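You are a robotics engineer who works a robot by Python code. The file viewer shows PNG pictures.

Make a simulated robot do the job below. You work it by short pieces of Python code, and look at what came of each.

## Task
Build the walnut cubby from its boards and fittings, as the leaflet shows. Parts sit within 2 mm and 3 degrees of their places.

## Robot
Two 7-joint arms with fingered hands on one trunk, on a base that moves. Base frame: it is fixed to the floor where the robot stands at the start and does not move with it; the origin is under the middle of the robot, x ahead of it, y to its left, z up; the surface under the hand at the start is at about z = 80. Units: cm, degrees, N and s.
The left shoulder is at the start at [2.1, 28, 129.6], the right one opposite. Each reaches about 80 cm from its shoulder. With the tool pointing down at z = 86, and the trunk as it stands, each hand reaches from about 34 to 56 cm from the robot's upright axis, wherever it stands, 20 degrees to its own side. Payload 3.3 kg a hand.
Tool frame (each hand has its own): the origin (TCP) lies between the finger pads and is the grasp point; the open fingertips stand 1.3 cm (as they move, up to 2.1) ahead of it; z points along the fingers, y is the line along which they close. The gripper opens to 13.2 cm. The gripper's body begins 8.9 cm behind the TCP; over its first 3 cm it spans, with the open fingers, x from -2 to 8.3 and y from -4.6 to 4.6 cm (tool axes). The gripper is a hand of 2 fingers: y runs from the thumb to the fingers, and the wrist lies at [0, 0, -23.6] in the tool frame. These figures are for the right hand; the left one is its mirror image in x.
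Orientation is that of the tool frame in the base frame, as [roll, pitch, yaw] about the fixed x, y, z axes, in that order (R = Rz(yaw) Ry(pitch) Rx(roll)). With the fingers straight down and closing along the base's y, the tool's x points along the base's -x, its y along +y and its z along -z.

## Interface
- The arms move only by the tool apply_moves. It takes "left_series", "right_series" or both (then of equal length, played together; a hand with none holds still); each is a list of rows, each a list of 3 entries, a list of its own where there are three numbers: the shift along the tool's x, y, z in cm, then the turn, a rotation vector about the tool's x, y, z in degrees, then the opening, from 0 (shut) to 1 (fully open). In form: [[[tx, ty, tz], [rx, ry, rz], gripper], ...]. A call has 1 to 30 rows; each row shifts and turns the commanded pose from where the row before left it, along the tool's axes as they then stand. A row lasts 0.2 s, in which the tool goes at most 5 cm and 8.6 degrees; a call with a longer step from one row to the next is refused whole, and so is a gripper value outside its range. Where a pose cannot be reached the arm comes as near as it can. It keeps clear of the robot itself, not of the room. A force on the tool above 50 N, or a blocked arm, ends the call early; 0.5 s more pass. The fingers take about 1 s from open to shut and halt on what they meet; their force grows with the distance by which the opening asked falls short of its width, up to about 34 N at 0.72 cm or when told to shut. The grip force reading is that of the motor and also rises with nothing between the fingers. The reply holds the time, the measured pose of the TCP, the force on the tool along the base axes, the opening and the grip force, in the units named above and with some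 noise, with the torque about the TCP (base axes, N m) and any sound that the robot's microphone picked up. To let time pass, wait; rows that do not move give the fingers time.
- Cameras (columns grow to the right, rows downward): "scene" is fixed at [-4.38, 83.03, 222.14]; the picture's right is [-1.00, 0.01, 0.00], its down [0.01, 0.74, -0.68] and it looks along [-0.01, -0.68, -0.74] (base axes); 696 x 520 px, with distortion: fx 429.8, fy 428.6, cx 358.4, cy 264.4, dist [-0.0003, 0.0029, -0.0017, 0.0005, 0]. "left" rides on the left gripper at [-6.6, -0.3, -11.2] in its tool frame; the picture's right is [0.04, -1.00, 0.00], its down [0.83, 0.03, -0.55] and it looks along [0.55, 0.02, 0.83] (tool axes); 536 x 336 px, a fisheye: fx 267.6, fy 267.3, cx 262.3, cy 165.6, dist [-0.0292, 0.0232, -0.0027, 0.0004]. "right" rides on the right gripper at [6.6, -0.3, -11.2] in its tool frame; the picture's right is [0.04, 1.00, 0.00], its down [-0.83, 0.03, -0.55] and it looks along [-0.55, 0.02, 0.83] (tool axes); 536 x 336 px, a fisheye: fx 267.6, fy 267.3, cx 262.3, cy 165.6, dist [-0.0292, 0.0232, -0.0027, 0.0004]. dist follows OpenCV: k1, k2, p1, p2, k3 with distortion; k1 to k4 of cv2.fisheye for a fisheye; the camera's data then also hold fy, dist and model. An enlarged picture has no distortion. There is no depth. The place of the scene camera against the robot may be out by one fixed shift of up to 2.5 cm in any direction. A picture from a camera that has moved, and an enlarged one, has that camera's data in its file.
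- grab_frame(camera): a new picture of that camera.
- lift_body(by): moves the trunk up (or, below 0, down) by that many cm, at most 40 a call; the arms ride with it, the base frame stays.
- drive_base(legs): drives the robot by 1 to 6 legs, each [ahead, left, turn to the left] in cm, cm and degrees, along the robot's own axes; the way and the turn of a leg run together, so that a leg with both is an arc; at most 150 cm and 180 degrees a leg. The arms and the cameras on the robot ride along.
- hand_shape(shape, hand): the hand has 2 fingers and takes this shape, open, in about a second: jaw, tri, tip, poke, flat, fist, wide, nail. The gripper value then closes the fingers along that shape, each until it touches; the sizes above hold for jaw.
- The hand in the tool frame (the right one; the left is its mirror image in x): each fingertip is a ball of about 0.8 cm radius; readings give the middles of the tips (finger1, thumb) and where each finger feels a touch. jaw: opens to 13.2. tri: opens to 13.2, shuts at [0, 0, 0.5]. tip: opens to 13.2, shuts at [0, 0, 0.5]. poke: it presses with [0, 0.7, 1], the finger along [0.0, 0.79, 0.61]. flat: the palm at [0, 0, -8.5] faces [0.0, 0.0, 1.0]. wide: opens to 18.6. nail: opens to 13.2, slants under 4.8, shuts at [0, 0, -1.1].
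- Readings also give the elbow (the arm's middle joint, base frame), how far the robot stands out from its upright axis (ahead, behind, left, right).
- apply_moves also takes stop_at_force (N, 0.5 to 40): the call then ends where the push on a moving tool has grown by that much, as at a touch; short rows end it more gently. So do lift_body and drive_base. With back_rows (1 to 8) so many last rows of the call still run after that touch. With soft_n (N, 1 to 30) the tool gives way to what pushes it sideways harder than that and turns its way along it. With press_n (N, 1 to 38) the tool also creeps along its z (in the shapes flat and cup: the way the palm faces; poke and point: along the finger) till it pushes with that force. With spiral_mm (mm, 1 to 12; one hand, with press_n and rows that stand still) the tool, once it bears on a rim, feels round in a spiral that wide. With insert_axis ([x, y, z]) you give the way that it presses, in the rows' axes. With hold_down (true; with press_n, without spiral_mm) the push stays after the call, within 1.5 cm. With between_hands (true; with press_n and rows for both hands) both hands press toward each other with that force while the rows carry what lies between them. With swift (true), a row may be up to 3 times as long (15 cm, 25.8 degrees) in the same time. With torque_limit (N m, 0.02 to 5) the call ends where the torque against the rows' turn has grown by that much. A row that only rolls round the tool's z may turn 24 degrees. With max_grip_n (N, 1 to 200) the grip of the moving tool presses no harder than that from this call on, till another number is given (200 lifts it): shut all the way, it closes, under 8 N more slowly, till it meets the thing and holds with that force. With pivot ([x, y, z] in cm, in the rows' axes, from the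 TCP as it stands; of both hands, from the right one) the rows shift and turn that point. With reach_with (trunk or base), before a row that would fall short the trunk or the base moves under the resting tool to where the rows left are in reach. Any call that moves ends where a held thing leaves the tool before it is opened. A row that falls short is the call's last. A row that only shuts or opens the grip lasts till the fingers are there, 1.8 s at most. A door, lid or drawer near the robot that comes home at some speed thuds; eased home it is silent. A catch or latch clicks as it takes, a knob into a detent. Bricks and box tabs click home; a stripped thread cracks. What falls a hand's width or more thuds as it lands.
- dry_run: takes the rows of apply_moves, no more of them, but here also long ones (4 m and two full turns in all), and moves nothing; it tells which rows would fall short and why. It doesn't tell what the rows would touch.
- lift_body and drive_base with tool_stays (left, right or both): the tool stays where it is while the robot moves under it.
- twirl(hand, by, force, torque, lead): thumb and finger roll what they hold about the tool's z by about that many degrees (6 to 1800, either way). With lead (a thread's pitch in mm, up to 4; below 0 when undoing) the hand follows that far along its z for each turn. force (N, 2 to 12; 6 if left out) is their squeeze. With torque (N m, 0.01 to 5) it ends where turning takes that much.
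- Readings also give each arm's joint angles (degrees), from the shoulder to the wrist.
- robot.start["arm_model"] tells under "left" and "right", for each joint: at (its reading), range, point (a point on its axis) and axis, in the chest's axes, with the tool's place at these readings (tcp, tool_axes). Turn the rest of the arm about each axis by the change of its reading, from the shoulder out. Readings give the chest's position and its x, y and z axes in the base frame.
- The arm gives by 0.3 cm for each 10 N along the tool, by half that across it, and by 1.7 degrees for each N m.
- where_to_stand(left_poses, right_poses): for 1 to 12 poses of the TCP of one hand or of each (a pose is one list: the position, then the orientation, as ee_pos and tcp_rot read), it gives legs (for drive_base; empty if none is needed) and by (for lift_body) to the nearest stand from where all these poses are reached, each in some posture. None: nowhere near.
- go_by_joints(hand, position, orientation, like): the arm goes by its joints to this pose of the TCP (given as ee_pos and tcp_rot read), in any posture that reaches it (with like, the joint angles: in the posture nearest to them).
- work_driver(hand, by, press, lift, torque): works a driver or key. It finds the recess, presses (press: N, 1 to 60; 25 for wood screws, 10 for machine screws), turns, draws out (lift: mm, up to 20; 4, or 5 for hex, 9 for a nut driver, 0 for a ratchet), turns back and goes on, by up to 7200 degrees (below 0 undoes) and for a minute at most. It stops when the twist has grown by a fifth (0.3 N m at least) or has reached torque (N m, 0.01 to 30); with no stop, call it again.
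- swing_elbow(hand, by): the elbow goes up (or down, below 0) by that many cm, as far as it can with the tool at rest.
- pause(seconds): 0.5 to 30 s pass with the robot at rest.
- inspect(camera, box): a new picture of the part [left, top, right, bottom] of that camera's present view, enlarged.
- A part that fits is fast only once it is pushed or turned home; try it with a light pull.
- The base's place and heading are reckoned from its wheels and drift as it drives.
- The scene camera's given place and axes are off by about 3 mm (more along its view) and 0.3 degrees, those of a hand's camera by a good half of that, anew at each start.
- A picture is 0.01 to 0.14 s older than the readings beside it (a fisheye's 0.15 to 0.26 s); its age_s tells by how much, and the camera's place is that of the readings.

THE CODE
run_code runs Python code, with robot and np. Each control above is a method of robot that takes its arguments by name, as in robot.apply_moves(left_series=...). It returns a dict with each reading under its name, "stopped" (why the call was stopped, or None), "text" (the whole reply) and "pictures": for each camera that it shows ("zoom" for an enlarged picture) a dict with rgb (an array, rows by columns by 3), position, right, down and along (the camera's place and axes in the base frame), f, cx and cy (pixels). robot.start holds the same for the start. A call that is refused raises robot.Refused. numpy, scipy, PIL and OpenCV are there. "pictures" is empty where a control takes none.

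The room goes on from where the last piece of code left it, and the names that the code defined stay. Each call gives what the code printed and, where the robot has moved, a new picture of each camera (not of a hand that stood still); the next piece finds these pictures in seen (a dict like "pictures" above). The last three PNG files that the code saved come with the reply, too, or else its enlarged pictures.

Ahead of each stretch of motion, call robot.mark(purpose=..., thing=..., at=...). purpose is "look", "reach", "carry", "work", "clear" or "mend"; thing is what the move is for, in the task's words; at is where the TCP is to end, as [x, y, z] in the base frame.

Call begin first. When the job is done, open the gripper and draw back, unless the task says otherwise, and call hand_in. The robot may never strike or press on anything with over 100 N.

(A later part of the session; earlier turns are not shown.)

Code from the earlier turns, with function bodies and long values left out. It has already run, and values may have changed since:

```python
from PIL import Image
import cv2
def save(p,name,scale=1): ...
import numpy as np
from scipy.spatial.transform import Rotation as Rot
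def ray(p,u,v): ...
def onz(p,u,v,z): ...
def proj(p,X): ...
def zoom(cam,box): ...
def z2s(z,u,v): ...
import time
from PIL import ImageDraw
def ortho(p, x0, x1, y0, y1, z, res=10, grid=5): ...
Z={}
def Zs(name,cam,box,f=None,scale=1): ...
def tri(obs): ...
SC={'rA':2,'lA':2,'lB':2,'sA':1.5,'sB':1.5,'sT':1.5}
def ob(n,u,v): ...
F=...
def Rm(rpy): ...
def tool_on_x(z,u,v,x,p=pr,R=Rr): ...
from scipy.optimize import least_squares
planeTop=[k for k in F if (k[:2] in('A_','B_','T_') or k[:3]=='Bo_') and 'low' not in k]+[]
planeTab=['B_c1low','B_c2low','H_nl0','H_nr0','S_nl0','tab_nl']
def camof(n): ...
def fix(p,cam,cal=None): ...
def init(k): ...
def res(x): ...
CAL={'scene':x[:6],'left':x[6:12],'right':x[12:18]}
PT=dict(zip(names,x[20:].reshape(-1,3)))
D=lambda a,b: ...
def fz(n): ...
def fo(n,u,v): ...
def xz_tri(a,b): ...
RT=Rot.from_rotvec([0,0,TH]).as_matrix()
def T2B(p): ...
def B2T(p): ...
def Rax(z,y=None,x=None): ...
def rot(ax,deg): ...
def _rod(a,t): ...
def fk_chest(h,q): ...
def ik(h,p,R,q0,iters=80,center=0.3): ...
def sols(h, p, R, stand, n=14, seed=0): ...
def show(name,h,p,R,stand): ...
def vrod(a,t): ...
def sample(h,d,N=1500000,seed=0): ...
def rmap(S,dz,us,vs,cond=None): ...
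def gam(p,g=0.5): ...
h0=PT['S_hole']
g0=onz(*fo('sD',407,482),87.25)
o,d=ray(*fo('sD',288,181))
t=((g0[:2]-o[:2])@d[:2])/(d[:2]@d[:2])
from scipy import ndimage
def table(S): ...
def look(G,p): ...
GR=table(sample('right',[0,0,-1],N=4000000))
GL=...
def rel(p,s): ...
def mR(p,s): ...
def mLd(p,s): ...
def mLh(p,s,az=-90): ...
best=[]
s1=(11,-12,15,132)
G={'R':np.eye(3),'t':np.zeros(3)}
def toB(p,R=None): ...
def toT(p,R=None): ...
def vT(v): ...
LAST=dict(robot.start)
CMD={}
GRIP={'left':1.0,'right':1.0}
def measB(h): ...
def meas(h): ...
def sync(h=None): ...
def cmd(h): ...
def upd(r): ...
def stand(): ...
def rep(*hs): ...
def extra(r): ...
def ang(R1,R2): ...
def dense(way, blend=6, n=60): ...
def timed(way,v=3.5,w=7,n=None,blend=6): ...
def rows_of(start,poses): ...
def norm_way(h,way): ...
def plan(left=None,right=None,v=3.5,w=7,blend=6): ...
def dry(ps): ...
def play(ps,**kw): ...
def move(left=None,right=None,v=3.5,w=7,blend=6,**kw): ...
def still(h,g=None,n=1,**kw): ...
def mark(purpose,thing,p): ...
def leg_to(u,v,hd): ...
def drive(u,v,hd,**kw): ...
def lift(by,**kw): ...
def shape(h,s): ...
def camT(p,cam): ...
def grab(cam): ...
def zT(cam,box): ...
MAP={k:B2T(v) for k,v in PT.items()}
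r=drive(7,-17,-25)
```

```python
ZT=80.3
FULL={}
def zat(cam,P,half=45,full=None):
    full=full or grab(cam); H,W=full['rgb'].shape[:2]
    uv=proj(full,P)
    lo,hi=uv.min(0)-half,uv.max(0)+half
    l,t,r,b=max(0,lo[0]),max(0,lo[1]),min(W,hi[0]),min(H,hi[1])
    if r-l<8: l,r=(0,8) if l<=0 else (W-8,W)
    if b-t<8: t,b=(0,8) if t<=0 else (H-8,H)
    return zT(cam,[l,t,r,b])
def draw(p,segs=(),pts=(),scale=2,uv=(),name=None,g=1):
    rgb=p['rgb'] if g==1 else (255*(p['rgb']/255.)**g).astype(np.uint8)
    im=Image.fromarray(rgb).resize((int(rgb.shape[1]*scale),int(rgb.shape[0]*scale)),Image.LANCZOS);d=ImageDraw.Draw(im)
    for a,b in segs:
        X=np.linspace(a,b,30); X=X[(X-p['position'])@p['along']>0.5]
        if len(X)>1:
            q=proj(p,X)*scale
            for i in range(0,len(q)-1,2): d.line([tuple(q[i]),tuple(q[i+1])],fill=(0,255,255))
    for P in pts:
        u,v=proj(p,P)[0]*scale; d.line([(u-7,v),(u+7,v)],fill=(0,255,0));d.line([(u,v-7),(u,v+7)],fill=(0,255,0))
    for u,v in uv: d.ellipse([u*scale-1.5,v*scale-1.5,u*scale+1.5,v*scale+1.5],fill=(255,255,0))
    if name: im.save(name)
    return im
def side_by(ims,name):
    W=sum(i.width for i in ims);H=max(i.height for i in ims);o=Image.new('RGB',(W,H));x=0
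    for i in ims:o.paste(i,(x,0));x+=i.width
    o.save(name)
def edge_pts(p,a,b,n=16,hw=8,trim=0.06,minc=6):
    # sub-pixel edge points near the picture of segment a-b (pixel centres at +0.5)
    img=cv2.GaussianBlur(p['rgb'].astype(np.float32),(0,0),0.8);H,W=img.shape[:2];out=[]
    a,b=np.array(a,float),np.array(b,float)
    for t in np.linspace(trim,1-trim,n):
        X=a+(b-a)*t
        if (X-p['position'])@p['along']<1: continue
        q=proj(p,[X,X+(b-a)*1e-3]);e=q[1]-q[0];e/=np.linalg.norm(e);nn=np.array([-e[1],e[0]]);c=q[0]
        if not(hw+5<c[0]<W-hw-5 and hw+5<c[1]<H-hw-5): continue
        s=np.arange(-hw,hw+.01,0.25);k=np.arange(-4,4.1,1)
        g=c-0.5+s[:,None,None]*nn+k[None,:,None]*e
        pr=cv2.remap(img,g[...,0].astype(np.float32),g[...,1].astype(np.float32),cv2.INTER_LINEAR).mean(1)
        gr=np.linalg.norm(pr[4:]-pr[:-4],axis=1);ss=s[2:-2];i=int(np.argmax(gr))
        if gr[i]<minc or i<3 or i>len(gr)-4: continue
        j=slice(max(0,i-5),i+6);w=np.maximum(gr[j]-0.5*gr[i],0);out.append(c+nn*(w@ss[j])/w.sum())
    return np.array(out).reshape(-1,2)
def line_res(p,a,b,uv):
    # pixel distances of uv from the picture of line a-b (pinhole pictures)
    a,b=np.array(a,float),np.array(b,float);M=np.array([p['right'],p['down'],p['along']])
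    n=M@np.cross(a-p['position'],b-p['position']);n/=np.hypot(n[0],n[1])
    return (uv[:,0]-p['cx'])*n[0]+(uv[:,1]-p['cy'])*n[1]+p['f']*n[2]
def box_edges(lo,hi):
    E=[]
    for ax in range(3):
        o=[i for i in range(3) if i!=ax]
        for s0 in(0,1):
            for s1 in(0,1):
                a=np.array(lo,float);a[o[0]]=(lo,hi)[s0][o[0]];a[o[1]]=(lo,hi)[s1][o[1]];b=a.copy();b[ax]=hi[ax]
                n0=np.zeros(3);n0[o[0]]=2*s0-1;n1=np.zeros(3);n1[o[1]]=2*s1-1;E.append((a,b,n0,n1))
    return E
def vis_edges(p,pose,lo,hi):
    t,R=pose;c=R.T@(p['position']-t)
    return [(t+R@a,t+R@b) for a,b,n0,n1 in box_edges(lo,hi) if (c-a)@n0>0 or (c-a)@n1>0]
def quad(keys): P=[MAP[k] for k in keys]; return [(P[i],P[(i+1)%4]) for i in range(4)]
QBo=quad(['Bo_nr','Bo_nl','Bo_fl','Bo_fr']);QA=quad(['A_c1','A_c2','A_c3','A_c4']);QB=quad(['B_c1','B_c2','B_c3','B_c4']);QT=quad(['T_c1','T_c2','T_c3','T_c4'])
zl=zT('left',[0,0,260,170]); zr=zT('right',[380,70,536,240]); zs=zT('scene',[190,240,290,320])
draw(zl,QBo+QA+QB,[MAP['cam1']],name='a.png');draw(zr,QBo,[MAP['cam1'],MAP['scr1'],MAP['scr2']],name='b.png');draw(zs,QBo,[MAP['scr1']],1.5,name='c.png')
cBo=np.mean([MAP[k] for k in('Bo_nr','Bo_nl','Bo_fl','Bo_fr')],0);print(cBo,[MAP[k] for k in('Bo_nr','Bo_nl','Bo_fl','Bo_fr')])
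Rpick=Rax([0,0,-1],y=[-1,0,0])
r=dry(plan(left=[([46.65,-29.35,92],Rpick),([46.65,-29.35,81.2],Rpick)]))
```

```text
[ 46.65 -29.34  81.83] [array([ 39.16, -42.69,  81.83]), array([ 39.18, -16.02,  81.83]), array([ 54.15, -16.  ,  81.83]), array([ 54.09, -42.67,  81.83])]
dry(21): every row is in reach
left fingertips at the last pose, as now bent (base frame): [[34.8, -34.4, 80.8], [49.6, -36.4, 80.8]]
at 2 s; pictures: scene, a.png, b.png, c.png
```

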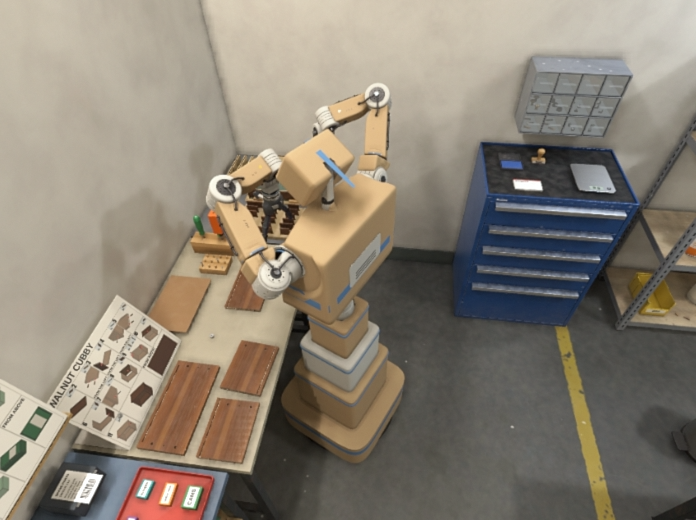

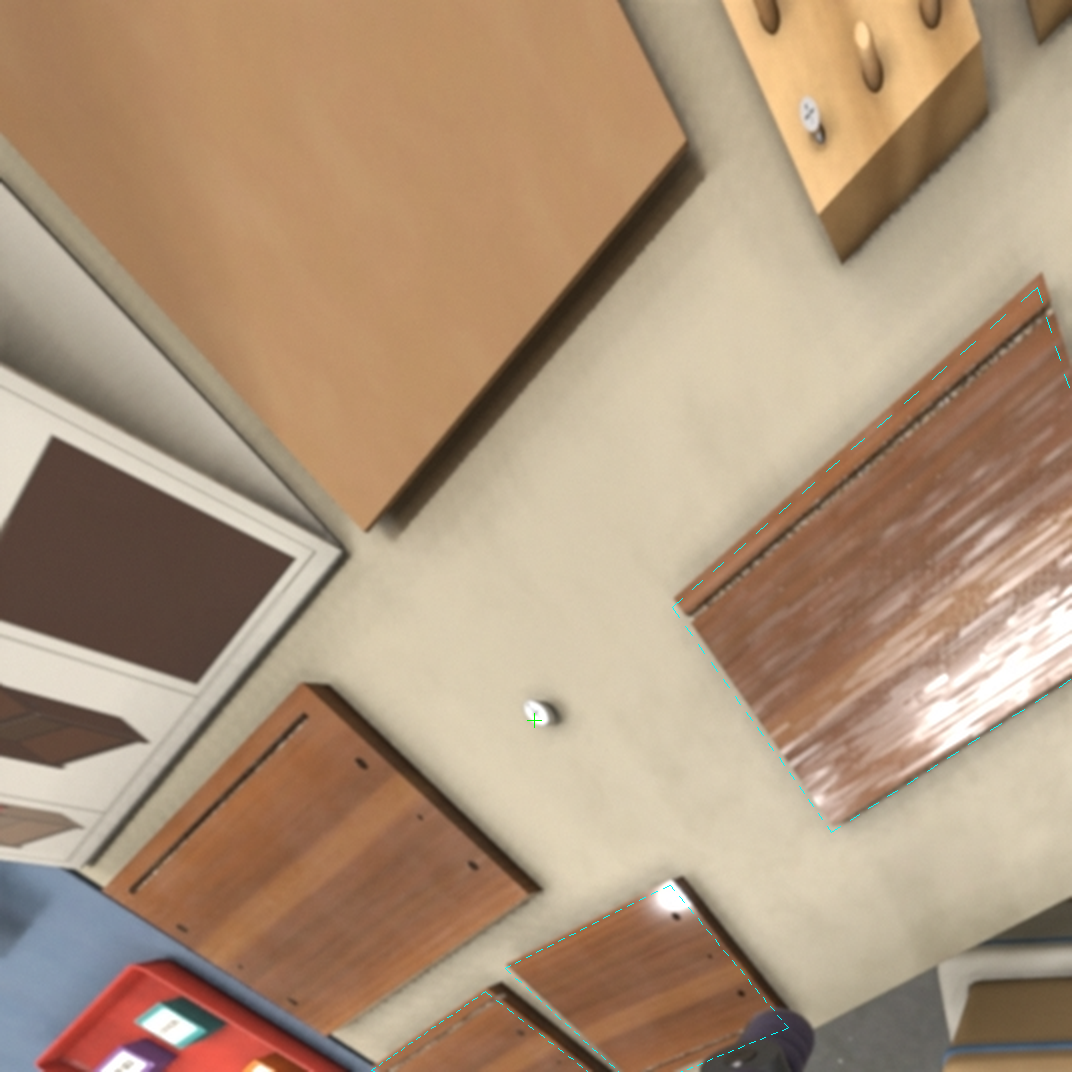

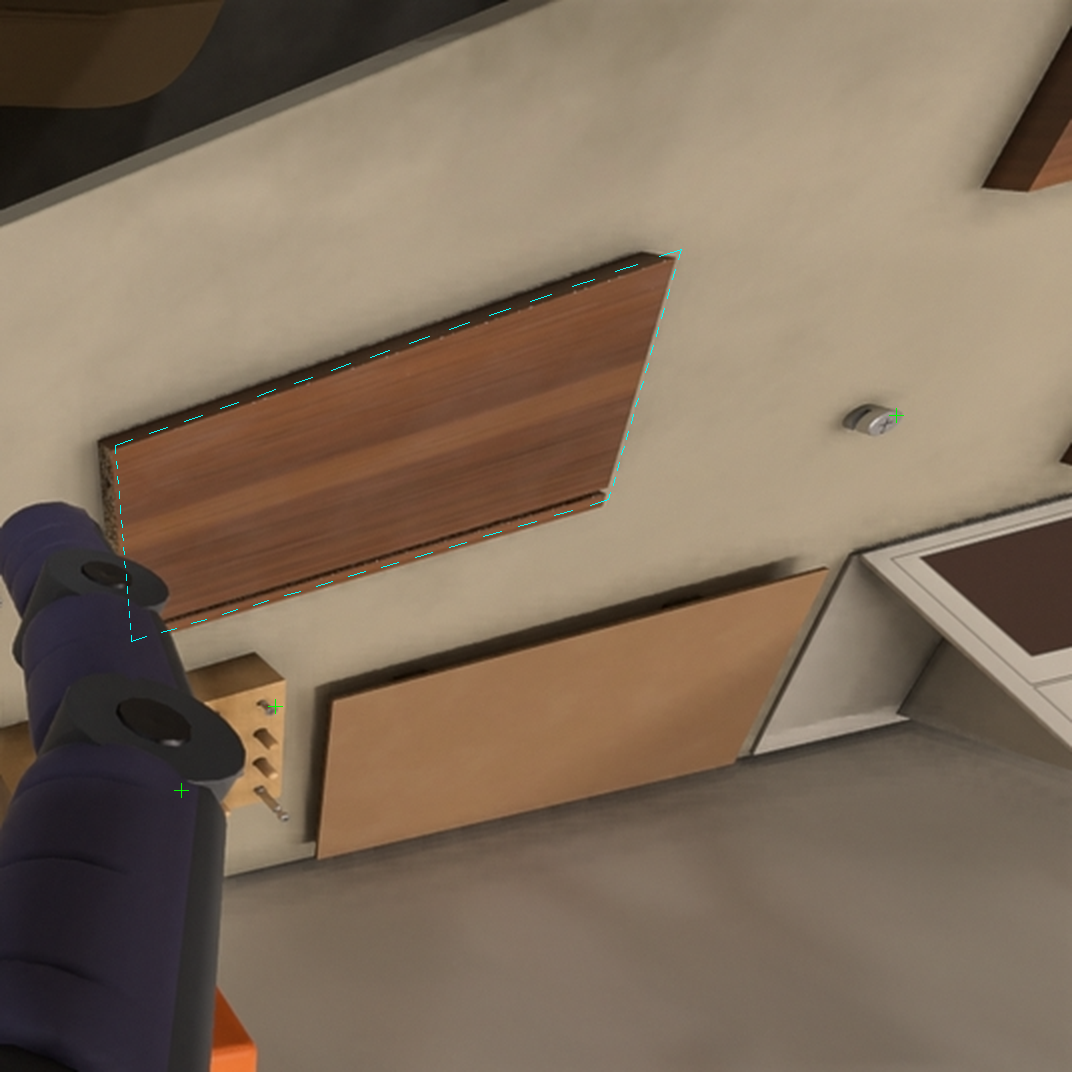

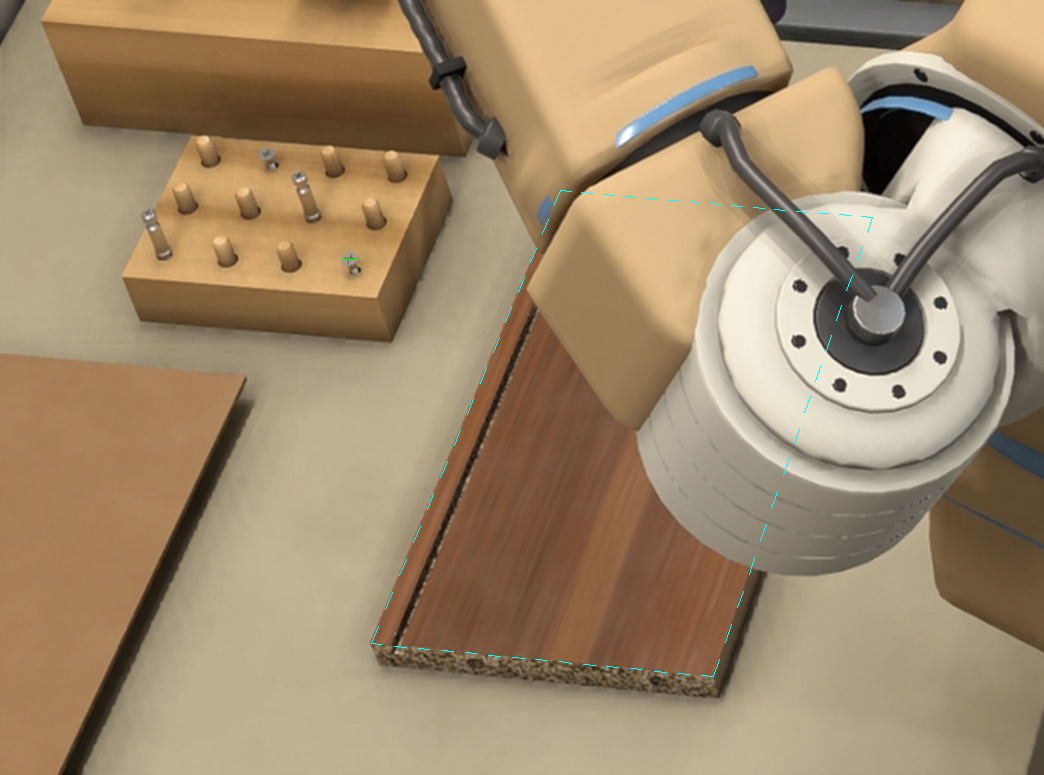

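```python
OBS=[]   # (raw picture, cam, epoch, name, u, v)
def rawof(p): return p.get('raw') or {k:v for k,v in p.items() if k!='rgb'}
for k,o in F.items():
    for n,u,v in o: OBS.append((rawof(Z[n]),camof(n),0,k,u/SC[n],v/SC[n]))
EP=1
def add(p,s,**kw):
    for k,(u,v) in kw.items(): OBS.append((rawof(p),p['cam'],EP,k,u/s,v/s))
add(zl,2,Bo_fl=(674,598),Bo_fr=(1042,273),Bo_nl=(837,824),A_c1=(674,880),A_c4=(511,964),A_h1=(676,916),A_hm=(709,956),A_h2=(741,993),T_c1=(531,893),T_c2=(304,685),T_h1=(473,866),T_hm=(420,817),T_h2=(362,763),T_h4=(182,928),T_h3=(293,1001),P_nl=(366,530),P_nr=(686,141),H_nl=(818,213),H_nr=(980,41),H_nl0=(843,262),scr1=(810,113))
add(zr,2,Bo_nr=(117,447),Bo_nl=(675,258),Bo_fl=(604,502),P_nr=(332,701),P_nl=(826,570),P_fr=(317,858),H_nl=(285,679),cam1=(884,424),A_c1=(1029,191),scr1=(270,709),bolt2=(284,817))
add(zs,1.5,Bo_fl=(372,643),Bo_nl=(714,677),H_fl=(123,274),H_nl=(377,297),H_nr=(438,155),H_fr=(192,137),H_nl0=(391,341),scr1=(350,260),d00=(392,155),P_nr=(244,377))
mark('reach','bottom board',[46.65,-29.35,81.2])
shape('left','wide')
r=move(left=[([46.65,-29.35,92],Rpick)]); rep('left'); print(LAST['left_fingertips'])
z1=zT('left',[60,0,480,336]); draw(z1,QBo,[MAP['scr1'],MAP['scr2']],name='a.png')
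```

```text
>> left joints allow a turn about the tool's z of: [200.0, -170.0]
L p [ 46.62 -29.42  92.03] z [-0.002, 0.002, -1.0] y [-1.0, -0.001, 0.002] | lag [-0.03 -0.07  0.03] [0.1 0.1 0.1] | F [ 0.1 -0.5 -0.8] M [0.02 0.01 0.03] open 18.49 grip 0.1 q [  91   -6 -111   67  -70    9    9]
t 7.9 stand [  7.25 -17.4  -24.95 129.44] stopped None
[[0.04, 10.25, -1.33], [0.01, -10.1, -1.44]]
at 8 s; pictures: scene, left, a.png
```

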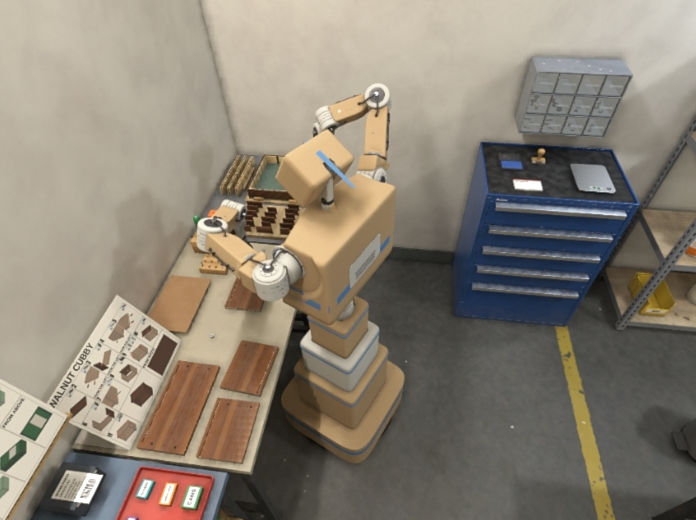

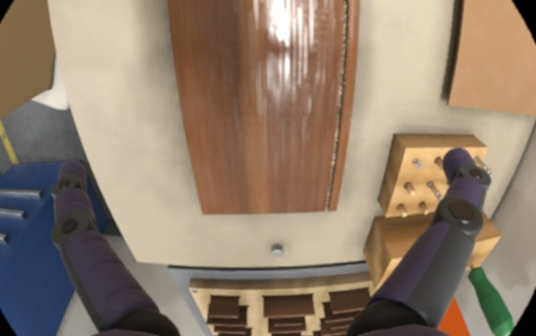

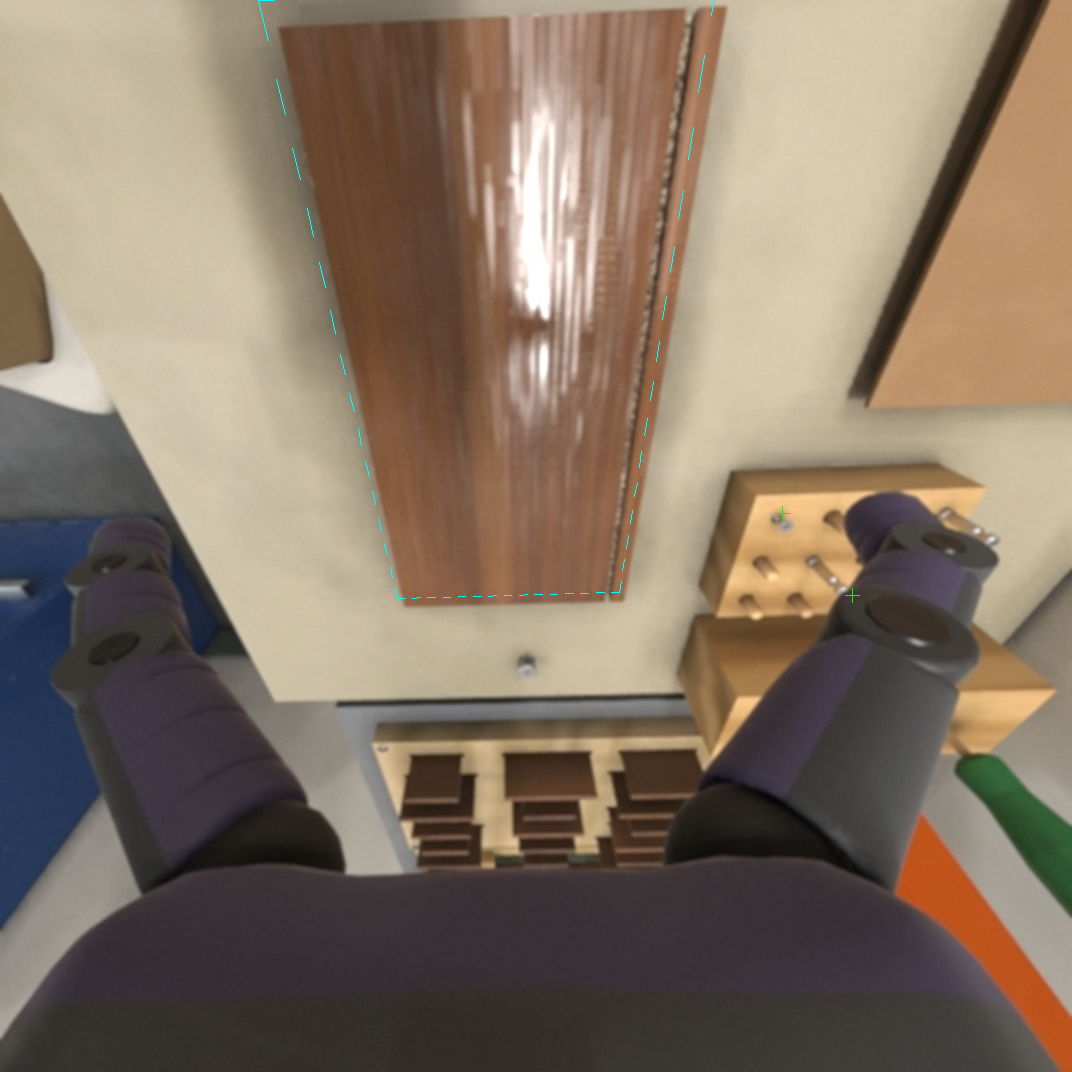

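```python
add(z1,2,Bo_nl=(279,29),Bo_fl=(726,7),Bo_fr=(623,600),Bo_nr=(404,605),P_nr=(869,407),H_nl0=(733,470),H_nl=(756,494),H_fl=(985,486),H_nr=(718,616),H_nr0=(701,584),scr1=(786,524),tab_nr=(276,700),S_fl=(1056,689))
OBS.append((rawof(Z['lU']),'left',0,'tab_nr',320,437.5)); planeTab.append('tab_nr'); MAP['tab_nr']=np.array([25.4,-55,80.3])
GE={0:np.zeros(3),1:np.zeros(3)}; CENT={0:np.zeros(3),1:np.array([4.84,-18.26,0])}
def Gof(e,g=None):
    g=GE[e] if g is None else g; R=rot([0,0,1],g[2]) if abs(g[2])>1e-12 else np.eye(3); c=CENT[e]; return R,c-R@c+np.array([g[0],g[1],0])
def setG(e): G['R'],G['t']=Gof(e)
EXTRA=[]   # extra constraints: functions of (dict of points, zt) -> residuals
TB=1.5
def ba(verbose=True):
    global CAL,ZT,TB
    from scipy.sparse import lil_matrix
    nm=sorted({o[3] for o in OBS}); eps=sorted({o[2] for o in OBS if o[2]>0})
    groups={}
    for o in OBS: groups.setdefault((id(o[0]) if False else (o[1],o[2],tuple(o[0]['position']),tuple(o[0]['along']),o[0]['f'],o[0]['cx'],o[0]['cy'])),[]).append(o)
    gl=[(g[0][0],g[0][1],g[0][2],[nm.index(o[3]) for o in g],np.array([o[4:6] for o in g])) for g in groups.values()]
    n0=20+3*len(eps)
    def res(x):
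        cal={'scene':x[:6],'left':x[6:12],'right':x[12:18]};zt,th=x[18:20];X=x[n0:].reshape(-1,3);r=[]
        for raw,cam,e,idx,uv in gl:
            q=fix(raw,cam,cal);P=X[idx]@RT.T
            if cam!='scene' and e>0: R,t=Gof(e,x[20+3*eps.index(e):23+3*eps.index(e)]);P=P@R.T+t
            sg=0.8 if cam=='scene' else np.hypot(0.7,raw['f']*0.0008)
            r.append(((proj(q,P)-uv)/sg).ravel())
        D=dict(zip(nm,X));c=[]
        for k in nm:
            if k in planeTop:c.append((D[k][2]-zt-th)/0.01)
            if k in planeTab:c.append((D[k][2]-zt)/0.02)
        c.append((D['cam1'][2]-zt-1.2)/0.1);c.append((th-1.5)/0.05)
        for a,b,L in[('A_c1','A_c2',15),('B_c1','B_c2',15),('A_c2','A_c3',20),('B_c2','B_c3',20),('Bo_nr','Bo_fr',15),('Bo_nl','Bo_fl',15),('T_c2','T_c3',32)]: c.append((np.linalg.norm(D[a]-D[b])-L)/0.04)
        for f in EXTRA:c+=list(f(D,zt))
        c+=list(x[:3]/1.5)+list(x[3:6]/0.3)+list(x[6:9]/0.15)+list(x[9:12]/0.17)+list(x[12:15]/0.15)+list(x[15:18]/0.17)+list(x[20:n0]/2)
        return np.concatenate(r+[np.array(c)])
    x0=np.r_[CAL['scene'],CAL['left'],CAL['right'],ZT,TB,np.concatenate([GE[e] for e in eps]),np.concatenate([MAP[k] for k in nm])]
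    s=least_squares(res,x0,loss='soft_l1',max_nfev=25);x=s.x
    CAL={'scene':x[:6],'left':x[6:12],'right':x[12:18]};ZT,TB=x[18:20]
    for i,e in enumerate(eps):GE[e]=x[20+3*i:23+3*i]
    MAP.update(zip(nm,x[n0:].reshape(-1,3)));setG(EP)
    sd=np.sqrt(np.diag(np.linalg.pinv(s.jac.T@s.jac)))
    if verbose:
        print('rms',np.sqrt(np.mean(s.fun**2)).round(2),'CAL',CAL,'ZT',round(ZT,2),round(TB,2),'G',GE);print('sd',sd[:n0])
        i=0
        for raw,cam,e,idx,uv in gl:
            for j in idx:
                if np.abs(s.fun[i:i+2]).max()>2.2:print('  big',cam,e,nm[j],s.fun[i:i+2])
                i+=2
t0=time.time();ba();print(time.time()-t0)
cBo=np.mean([MAP[k] for k in('Bo_nr','Bo_nl','Bo_fl','Bo_fr')],0);print(cBo,[MAP[k] for k in('Bo_nr','Bo_nl','Bo_fl','Bo_fr')]);rep('left')
```

```text
rms 0.67 CAL {'scene': array([-1.94,  0.75, -1.62,  0.15, -0.07,  0.36]), 'left': array([ 0.06, -0.3 ,  0.08, -0.18,  0.12, -0.05]), 'right': array([ 0.01,  0.18, -0.1 , -0.07,  0.06,  0.21])} ZT 80.25 1.53 G {0: array([0., 0., 0.]), 1: array([ 0.18, -0.52,  0.03])}
sd [0.33 0.35 0.24 0.1  0.12 0.12 0.05 0.1  0.13 0.08 0.08 0.11 0.08 0.14 0.14 0.09 0.08 0.11 0.17 0.04 0.09 0.06 0.05]
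  big left 0 A_c3 [-0.11  2.25]
  big left 1 Bo_nl [-2.51  2.26]
  big left 1 A_c4 [-3.59  0.29]
  big right 1 Bo_nr [-4.93  2.77]
  big right 1 Bo_fl [-2.2   2.19]
13.077983379364014
[ 46.83 -29.35  81.77] [array([ 39.31, -42.66,  81.78]), array([ 39.38, -15.98,  81.77]), array([ 54.36, -16.02,  81.77]), array([ 54.29, -42.72,  81.77])]
L p [ 46.37 -28.95  92.03] z [-0.002, 0.002, -1.0] y [-1.0, -0.0, 0.002] | lag [-0.03 -0.07  0.03] [0.1 0.1 0.1] | F [ 0.1 -0.5 -0.8] M [0.02 0.01 0.03] open 18.49 grip 0.1 q [  91   -6 -111   67  -70    9    9]
t 7.9 stand [  7.   -16.91 -24.98 129.44] stopped None
at 8 s; pictures: none, as the robot has not moved
```

```python
r=move(left=[([cBo[0],cBo[1],82.2],Rpick,0.88)],v=2.5); rep('left'); print(LAST['left_fingertips'])
r=move(left=[([cBo[0],cBo[1],80.2],Rpick)],v=0.2,stop_at_force=3); rep('left'); print(LAST['left_fingertips'])
z1=zT('left',[60,0,480,336]); draw(z1,quad(['Bo_nr','Bo_nl','Bo_fl','Bo_fr']),name='a.png')
```

```text
>> left joints allow a turn about the tool's z of: [190.0, -240.0]
L p [ 46.84 -29.27  82.35] z [-0.003, 0.003, -1.0] y [-1.0, -0.0, 0.003] | lag [0.01 0.08 0.15] [0.2 0.2 0. ] | F [ 0.9 -0.5 -0.6] M [0.02 0.   0.  ] open 16.1 grip 0.1 q [  78  -13 -121   46  -61   10    0]
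t 9.5 stand [  7.   -16.91 -24.98 129.44] stopped None
[[0.03, 9.04, -0.48], [-0.03, -8.92, -0.53]]
>> left joints allow a turn about the tool's z of: [190.0, -240.0]
>> stopped in row 6 (left hand): the force on the tool changed by as much as was asked; the commanded pose now lies on the row's line, as far along as the tool got
STOPPED stopped in row 6 (left hand): the force on the tool changed by as much as was asked; the commanded pose now lies on the row's line, as far along as the tool got
L p [ 46.88 -29.4   81.78] z [0.003, 0.002, -1.0] y [-1.0, -0.0, -0.003] | lag [0. 0. 0.] [0. 0. 0.] | F [0.5 0.6 1.1] M [ 0.01 -0.12  0.07] open 16.18 grip 0.1 q [  77  -14 -122   44  -60   10    0]
t 11.1 stand [  7.   -16.91 -24.98 129.44] stopped stopped in row 6 (left hand): the force on the tool changed by as much as was asked; the commanded pose now lies on the row's line, as far along as the tool got
[[0.03, 9.04, -0.48], [0.0, -9.09, -0.61]]
at 11 s; pictures: scene, left, a.png
```

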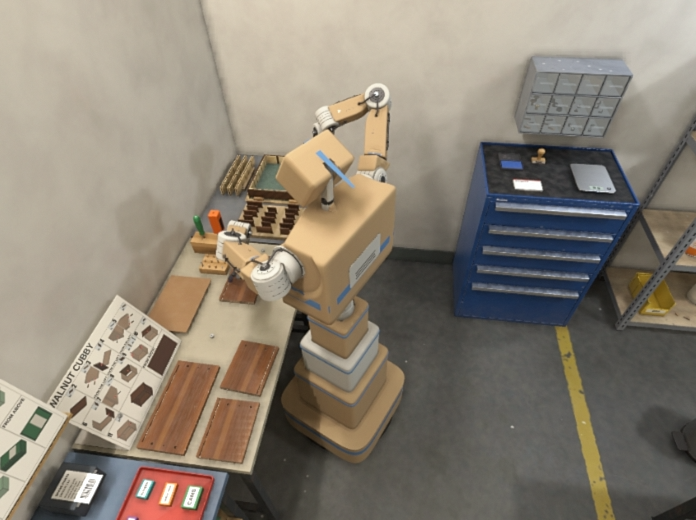

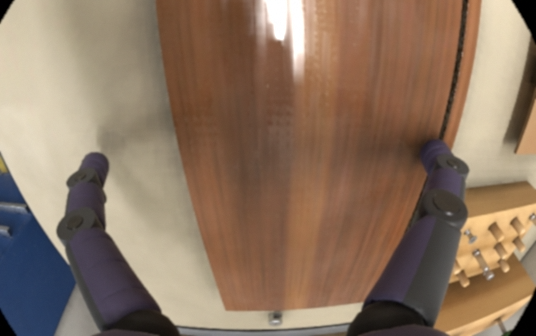

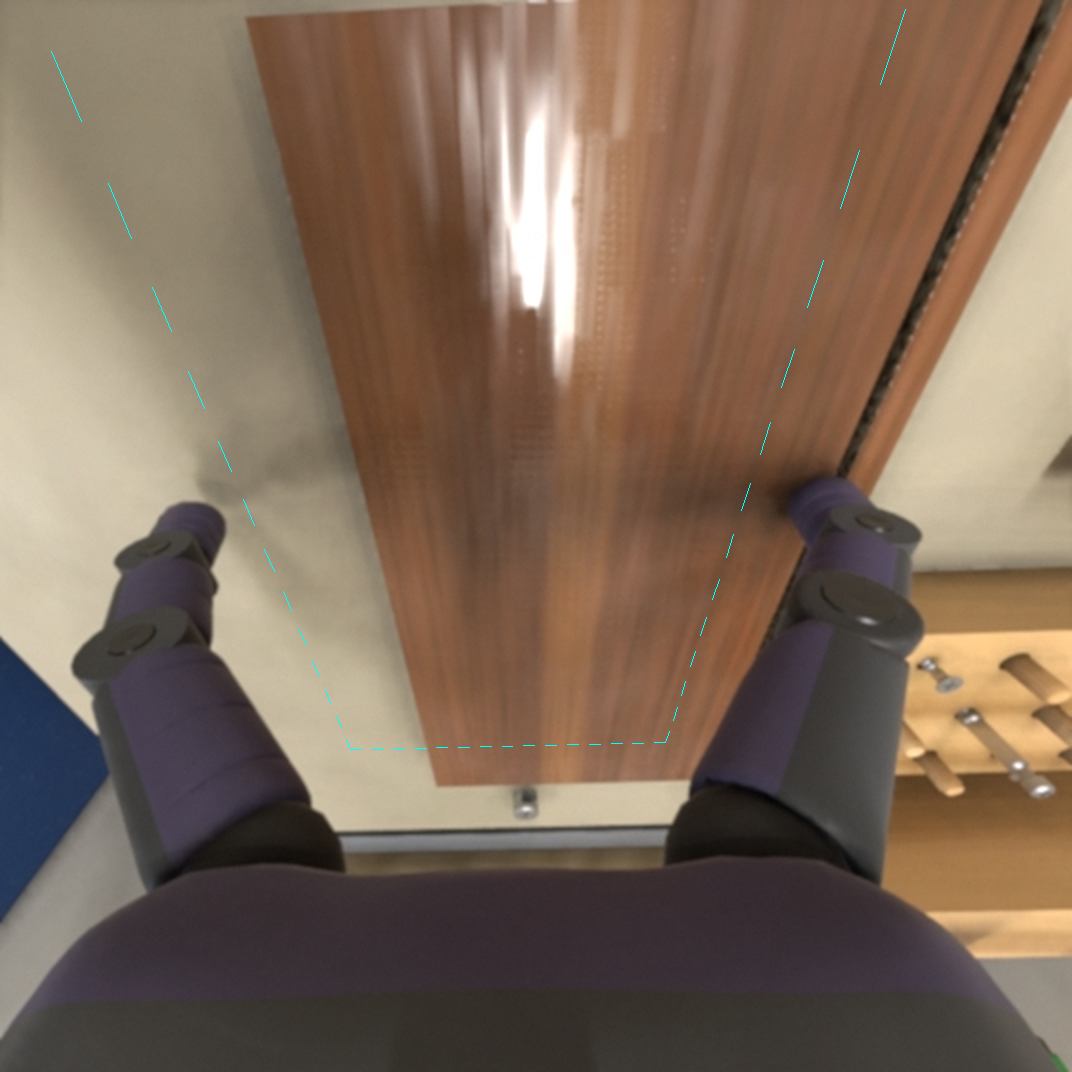

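```python
zs=zT('scene',[190,240,290,320]); zr=zT('right',[380,70,536,240])
Q0=quad(['Bo_nr','Bo_nl','Bo_fl','Bo_fr'])
draw(zs,Q0,[MAP['scr1']],1.5,name='a.png');draw(zr,Q0,[MAP['cam1'],MAP['scr1']],name='b.png')
print(onz(z1,247/2,18/2,81.77),onz(z1,436/2,786/2,81.77),onz(z1,690/2,780/2,81.77),onz(z1,1072/2,105/2,81.77),onz(z1,880/2,485/2,81.77), 'scr1',onz(z1,948/2,684/2,MAP['scr1'][2]),MAP['scr1'])
```

```text
[ 42.98 -19.39  81.77] [ 42.94 -46.34  81.77] [ 56.17 -46.33  81.77] [ 58.09 -21.04  81.77] [ 58.16 -29.12  81.77] scr1 [ 61.4  -35.34  84.13] [ 61.38 -35.32  84.13]
at 11 s; pictures: a.png, b.png
```

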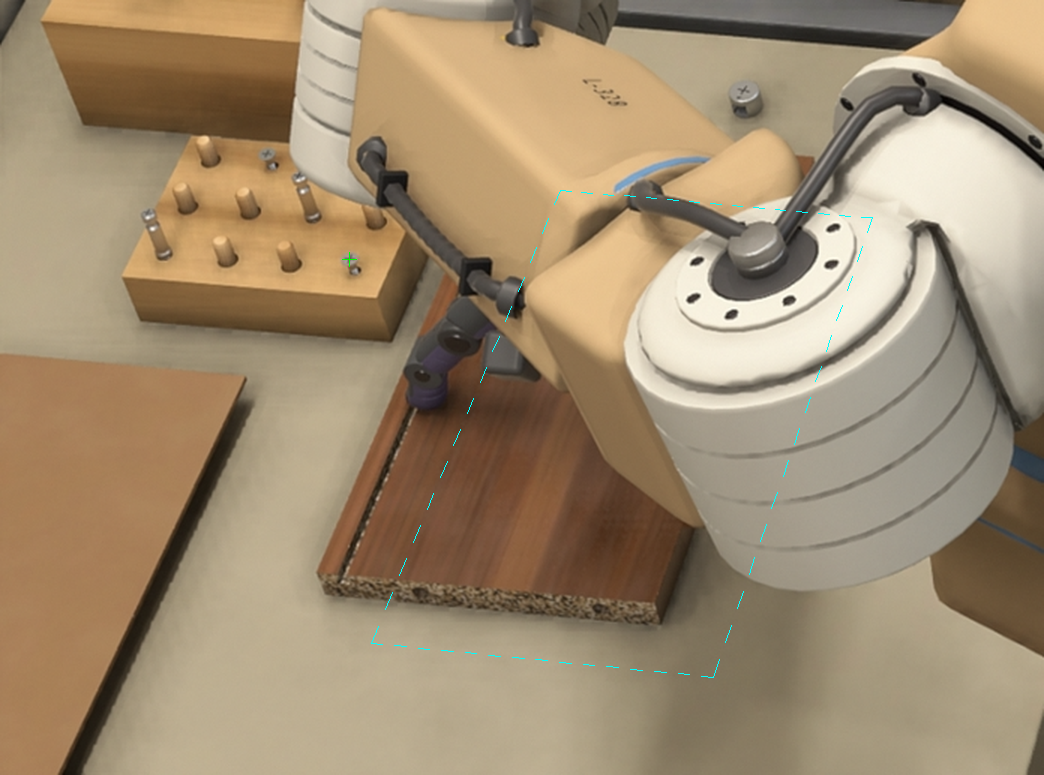

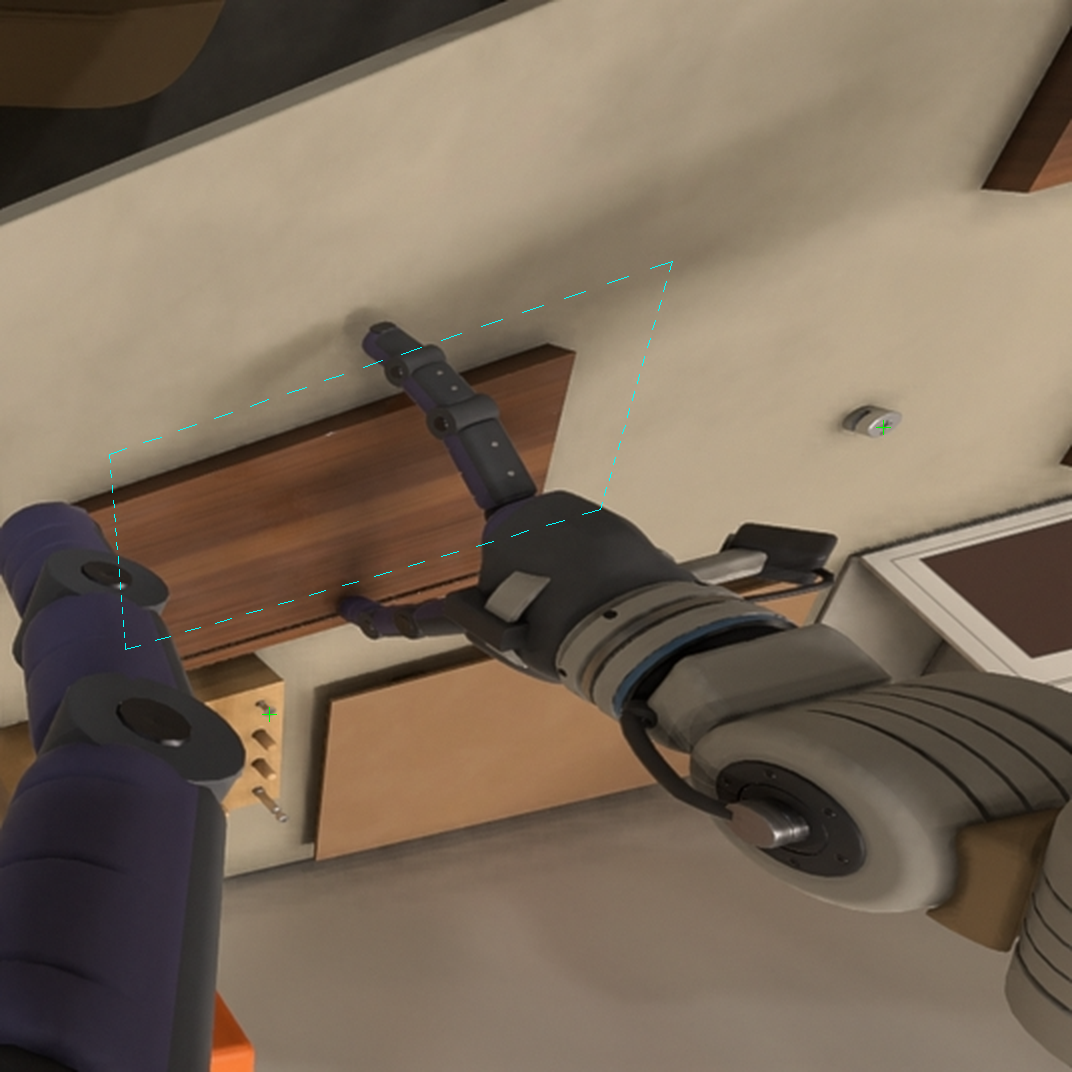

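```python
add(z1,2,scr1=(948,684),H_nl=(0,0)); OBS.pop()
EXTRA.append(lambda D,zt:[(zt-80.05)/0.06])
ba()
z1=camT(z1['raw']|{'rgb':z1['rgb']},'left')
E=[onz(z1,u/2,v/2,ZT+TB) for u,v in[(247,18),(436,786),(690,780),(1072,105),(880,485)]];print(E)
cu=(E[0][0]+E[1][0])/4+(E[3][0]+E[4][0])/4; cv=(E[0][1]+E[1][1])/2; print(cu,cv, MAP['H_nl'])
pg=np.array([cu,cv+0.7,0])
ps=plan(left=[([46.9,-29.4,83.5],Rpick,0.87),(pg+[0,0,83.5],),(pg+[0,0,80.8],)],v=2,blend=1.2)
r=dry(ps)
```

```text
rms 0.68 CAL {'scene': array([-1.94,  0.89, -1.53,  0.16, -0.06,  0.37]), 'left': array([ 0.07, -0.38,  0.21, -0.17,  0.12, -0.04]), 'right': array([ 0.01,  0.1 ,  0.01, -0.06,  0.04,  0.22])} ZT 80.07 1.54 G {0: array([0., 0., 0.]), 1: array([ 0.19, -0.51,  0.03])}
sd [0.33 0.33 0.22 0.1  0.12 0.11 0.05 0.07 0.07 0.08 0.08 0.11 0.07 0.11 0.09 0.09 0.08 0.11 0.06 0.04 0.08 0.05 0.04]
  big left 0 A_c3 [-0.1   2.24]
  big left 1 Bo_nl [-2.52  2.28]
  big left 1 A_c4 [-3.62  0.31]
  big right 1 Bo_nr [-4.99  2.78]
[array([ 42.98, -19.4 ,  81.61]), array([ 42.93, -46.35,  81.61]), array([ 56.16, -46.34,  81.61]), array([ 58.09, -21.05,  81.61]), array([ 58.16, -29.14,  81.61])]
50.541344149808594 -32.87734228858117 [ 59.85 -33.95  83.12]
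dry(7): left hand would fall short: row 5, 6, 7 (row 5: the arm would meet the robot's body; short by 0.4 cm and 0.0 degrees; the last pose is in reach with the trunk moved by -15.0 cm; with reach_with the robot looks for a place from which the rows are in reach)
left fingertips at the last pose, as now bent (base frame): [[36.9, -38.0, 81.3], [54.9, -40.4, 81.4]]
at 11 s; pictures: scene
```

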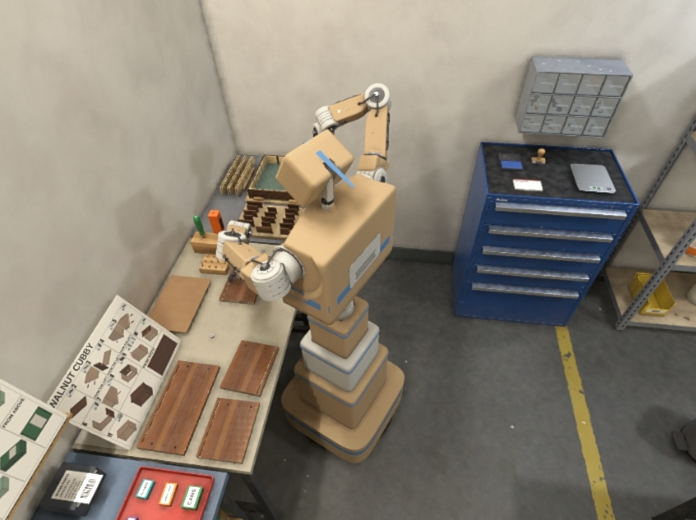

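```python
mark('mend','bottom board',pg+[0,0,80.9])
move(left=[([46.9,-29.4,83.6],Rpick,0.87),([49,-30.8,83.8],)],v=2,blend=1.2)
lift(-12,tool_stays='left'); rep()
ps=plan(left=[(pg+[0,0,83.2],Rpick),(pg+[0,0,80.6],)],v=2,blend=1.2)
r=dry(ps)
if 'every row' in r['text']:
    move(left=[(pg+[0,0,83.0],Rpick)],v=2); rep('left')
z1=zT('left',[60,0,480,336])
def rect(c,du,dv,z,a=0):
    R=rot([0,0,1],a) if a else np.eye(3); P=[np.array([c[0],c[1],z])+R@np.array([i*du/2,j*dv/2,0]) for i,j in((-1,-1),(-1,1),(1,1),(1,-1))]; return [(P[i],P[(i+1)%4]) for i in range(4)]
draw(z1,rect((cu,cv),15,26.8,ZT+TB),name='a.png')
```

```text
>> left joints allow a turn about the tool's z of: [110.0, -60.0]
>> left hand out of reach, approached as far as the arm can: row 1
L p [ 48.97 -30.73  83.7 ] z [-0.003, -0.0, -1.0] y [-1.0, -0.0, 0.003] | lag [0. 0. 0.] [0. 0. 0.] | F [-0.3 -0.1  0.5] M [-0.02 -0.01  0.04] open 16.34 grip 0.1 q [ 60 -15 -20  29 -83 -80 -49]
R p [ 17.7  -63.89 107.28] z [0.001, 0.002, -1.0] y [0.424, 0.906, 0.002] | lag [0. 0. 0.] [0. 0. 0.] | F [ 0.3  0.1 -0.1] M [ 0.03 -0.02  0.01] open 13.19 grip 0.0 q [-18 134  25 127 -63  32  62]
t 15.9 stand [  7.   -16.92 -24.98 124.23] stopped None
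dry(5): every row is in reach
left fingertips at the last pose, as now bent (base frame): [[37.1, -38.0, 81.1], [54.8, -40.4, 81.1]]
>> left joints allow a turn about the tool's z of: [110.0, -70.0]
L p [ 50.5  -32.1   82.88] z [-0.002, -0.0, -1.0] y [-1.0, -0.002, 0.002] | lag [-0.04  0.08 -0.12] [-0.   0.1  0.1] | F [-0.1 -0.1  1.1] M [ 0.02  0.01 -0.02] open 16.34 grip 0.0 q [ 62 -16 -23  22 -66 -76 -65]
t 16.6 stand [  7.   -16.92 -24.98 124.22] stopped None
at 17 s; pictures: scene, right, left, a.png
```

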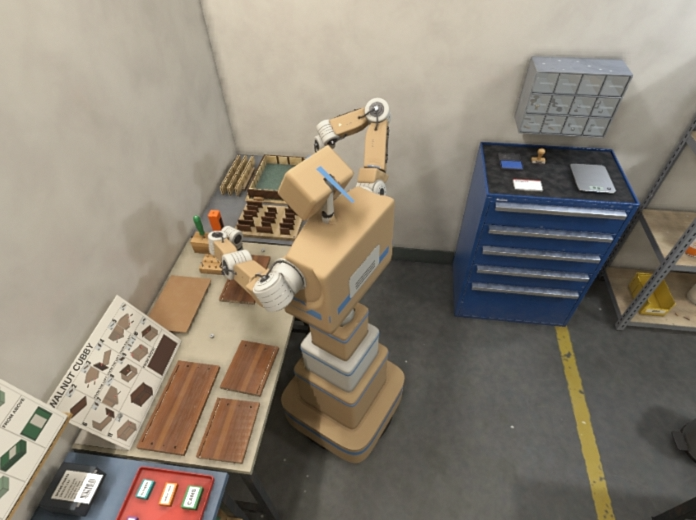

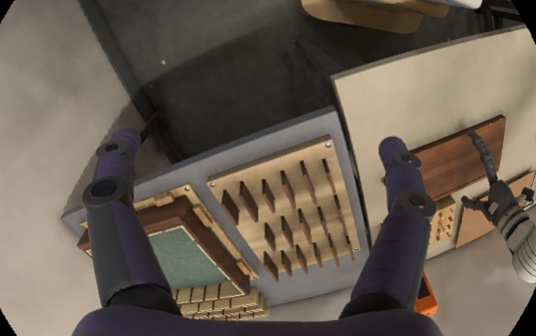

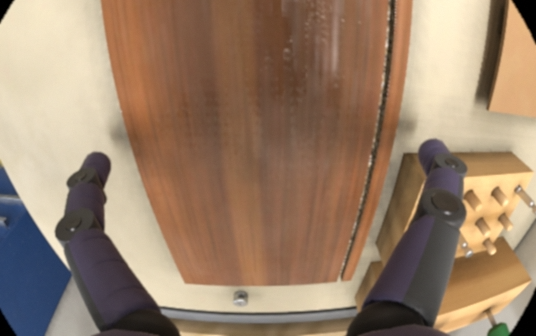

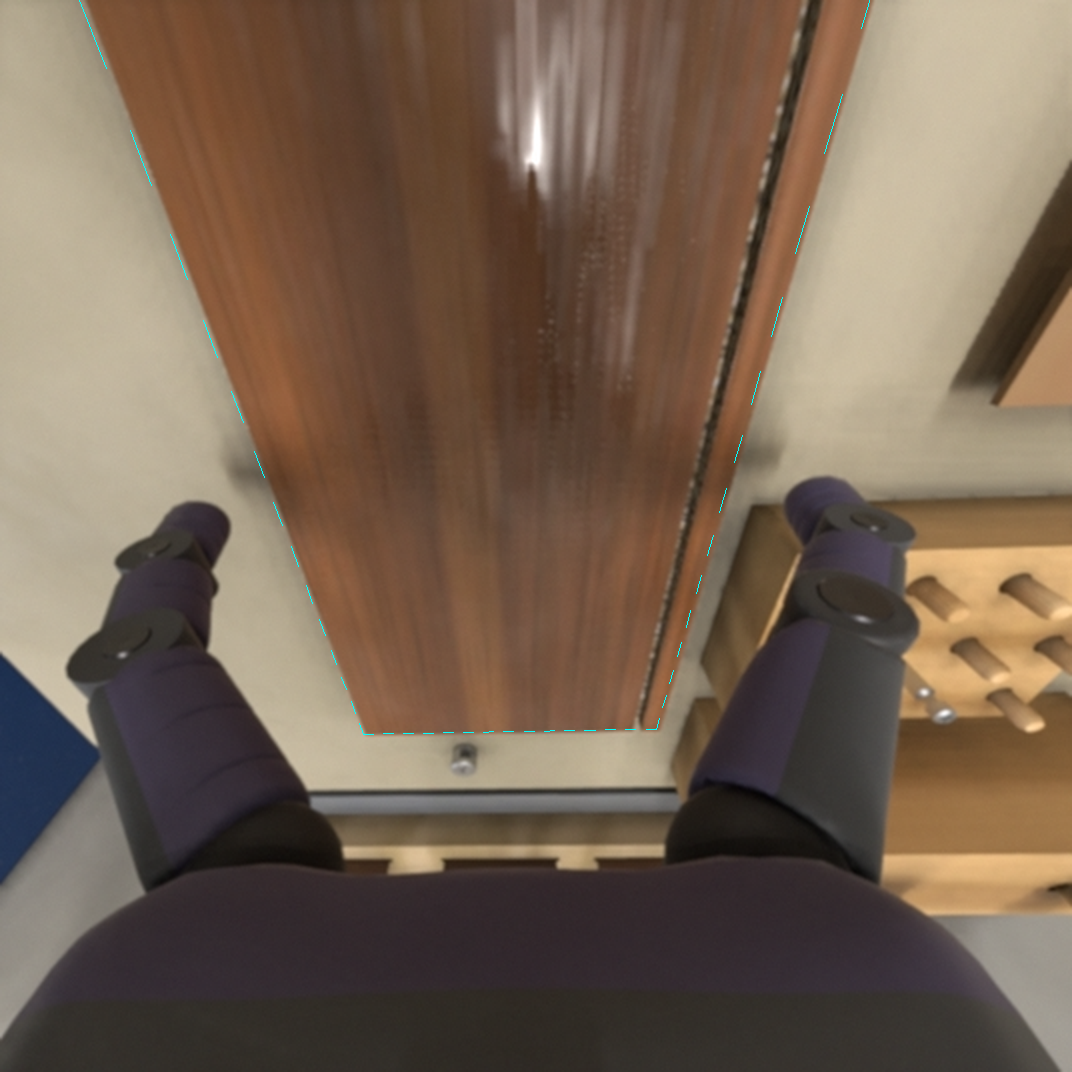

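```python
mark('reach','bottom board',pg+[0,0,80.8])
r=move(left=[(pg+[0,0,80.8],Rpick)],v=0.5,stop_at_force=4); rep('left'); print(LAST['left_fingertips'])
if not r['stopped']:
    r=still('left',0.0); rep('left'); print(LAST['left_fingertips']); print([l for l in r['text'].split('\n') if 'left' in l])
zr=zT('right',[420,90,536,220]); draw(zr,name='a.png')
```

```text
>> left joints allow a turn about the tool's z of: [100.0, -70.0]
L p [ 50.67 -32.33  80.84] z [0.0, -0.002, -1.0] y [-1.0, -0.002, 0.0] | lag [ 0.12 -0.15  0.04] [-0.1 -0.   0.1] | F [ 0.3  0.2 -0.8] M [0.01 0.   0.01] open 16.34 grip 0.1 q [ 61 -16 -26  21 -59 -73 -71]
t 18.4 stand [  7.   -16.92 -24.98 124.22] stopped None
[[0.02, 8.94, -0.47], [-0.02, -9.03, -0.45]]
>> left joints allow a turn about the tool's z of: [100.0, -70.0]
L p [ 50.57 -32.24  81.02] z [-0.003, -0.003, -1.0] y [-1.0, -0.0, 0.003] | lag [ 0.03 -0.06  0.22] [-0.2  0.2  0. ] | F [-0.7  1.5  3.8] M [-0.02 -0.02 -0.01] open 14.81 grip 33.8 q [ 61 -16 -26  21 -59 -73 -71]
t 19.9 stand [  7.   -16.92 -24.98 124.23] stopped None
[[0.01, 8.29, -0.1], [0.0, -7.8, 0.17]]
['left_ee_pos: [45.96, -39.26, 81.02]', 'left_tcp_rot: [179.8, -0.2, -97.7]', 'left_wrist_force: [-0.5, 1.6, 3.8]', 'left_mean force: [-0.13, 0.14, 1.28]', 'left_ft_torque: [-0.02, -0.02, -0.01]', 'left_opening: 14.81', 'left_grip_force: 33.8', 'left_shape: wide', 'left_fingertips: [[0.01, 8.29, -0.1], [0.0, -7.8, 0.17]]', 'left_touch: [[0.01, 7.78, -0.46], [0.04, -7.19, -0.46]]', 'left_joint angles: [60.9, -16.1, -25.8, 20.7, -58.6, -72.6, -70.8]', 'left_elbow: [37.86, -17.1, 112.5]', "left joints allow a turn about the tool's z of: [100.0, -70.0]", 'trunk travel left (down, up): [-52.3, 23.8]']
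at 20 s; pictures: scene, left, a.png
```

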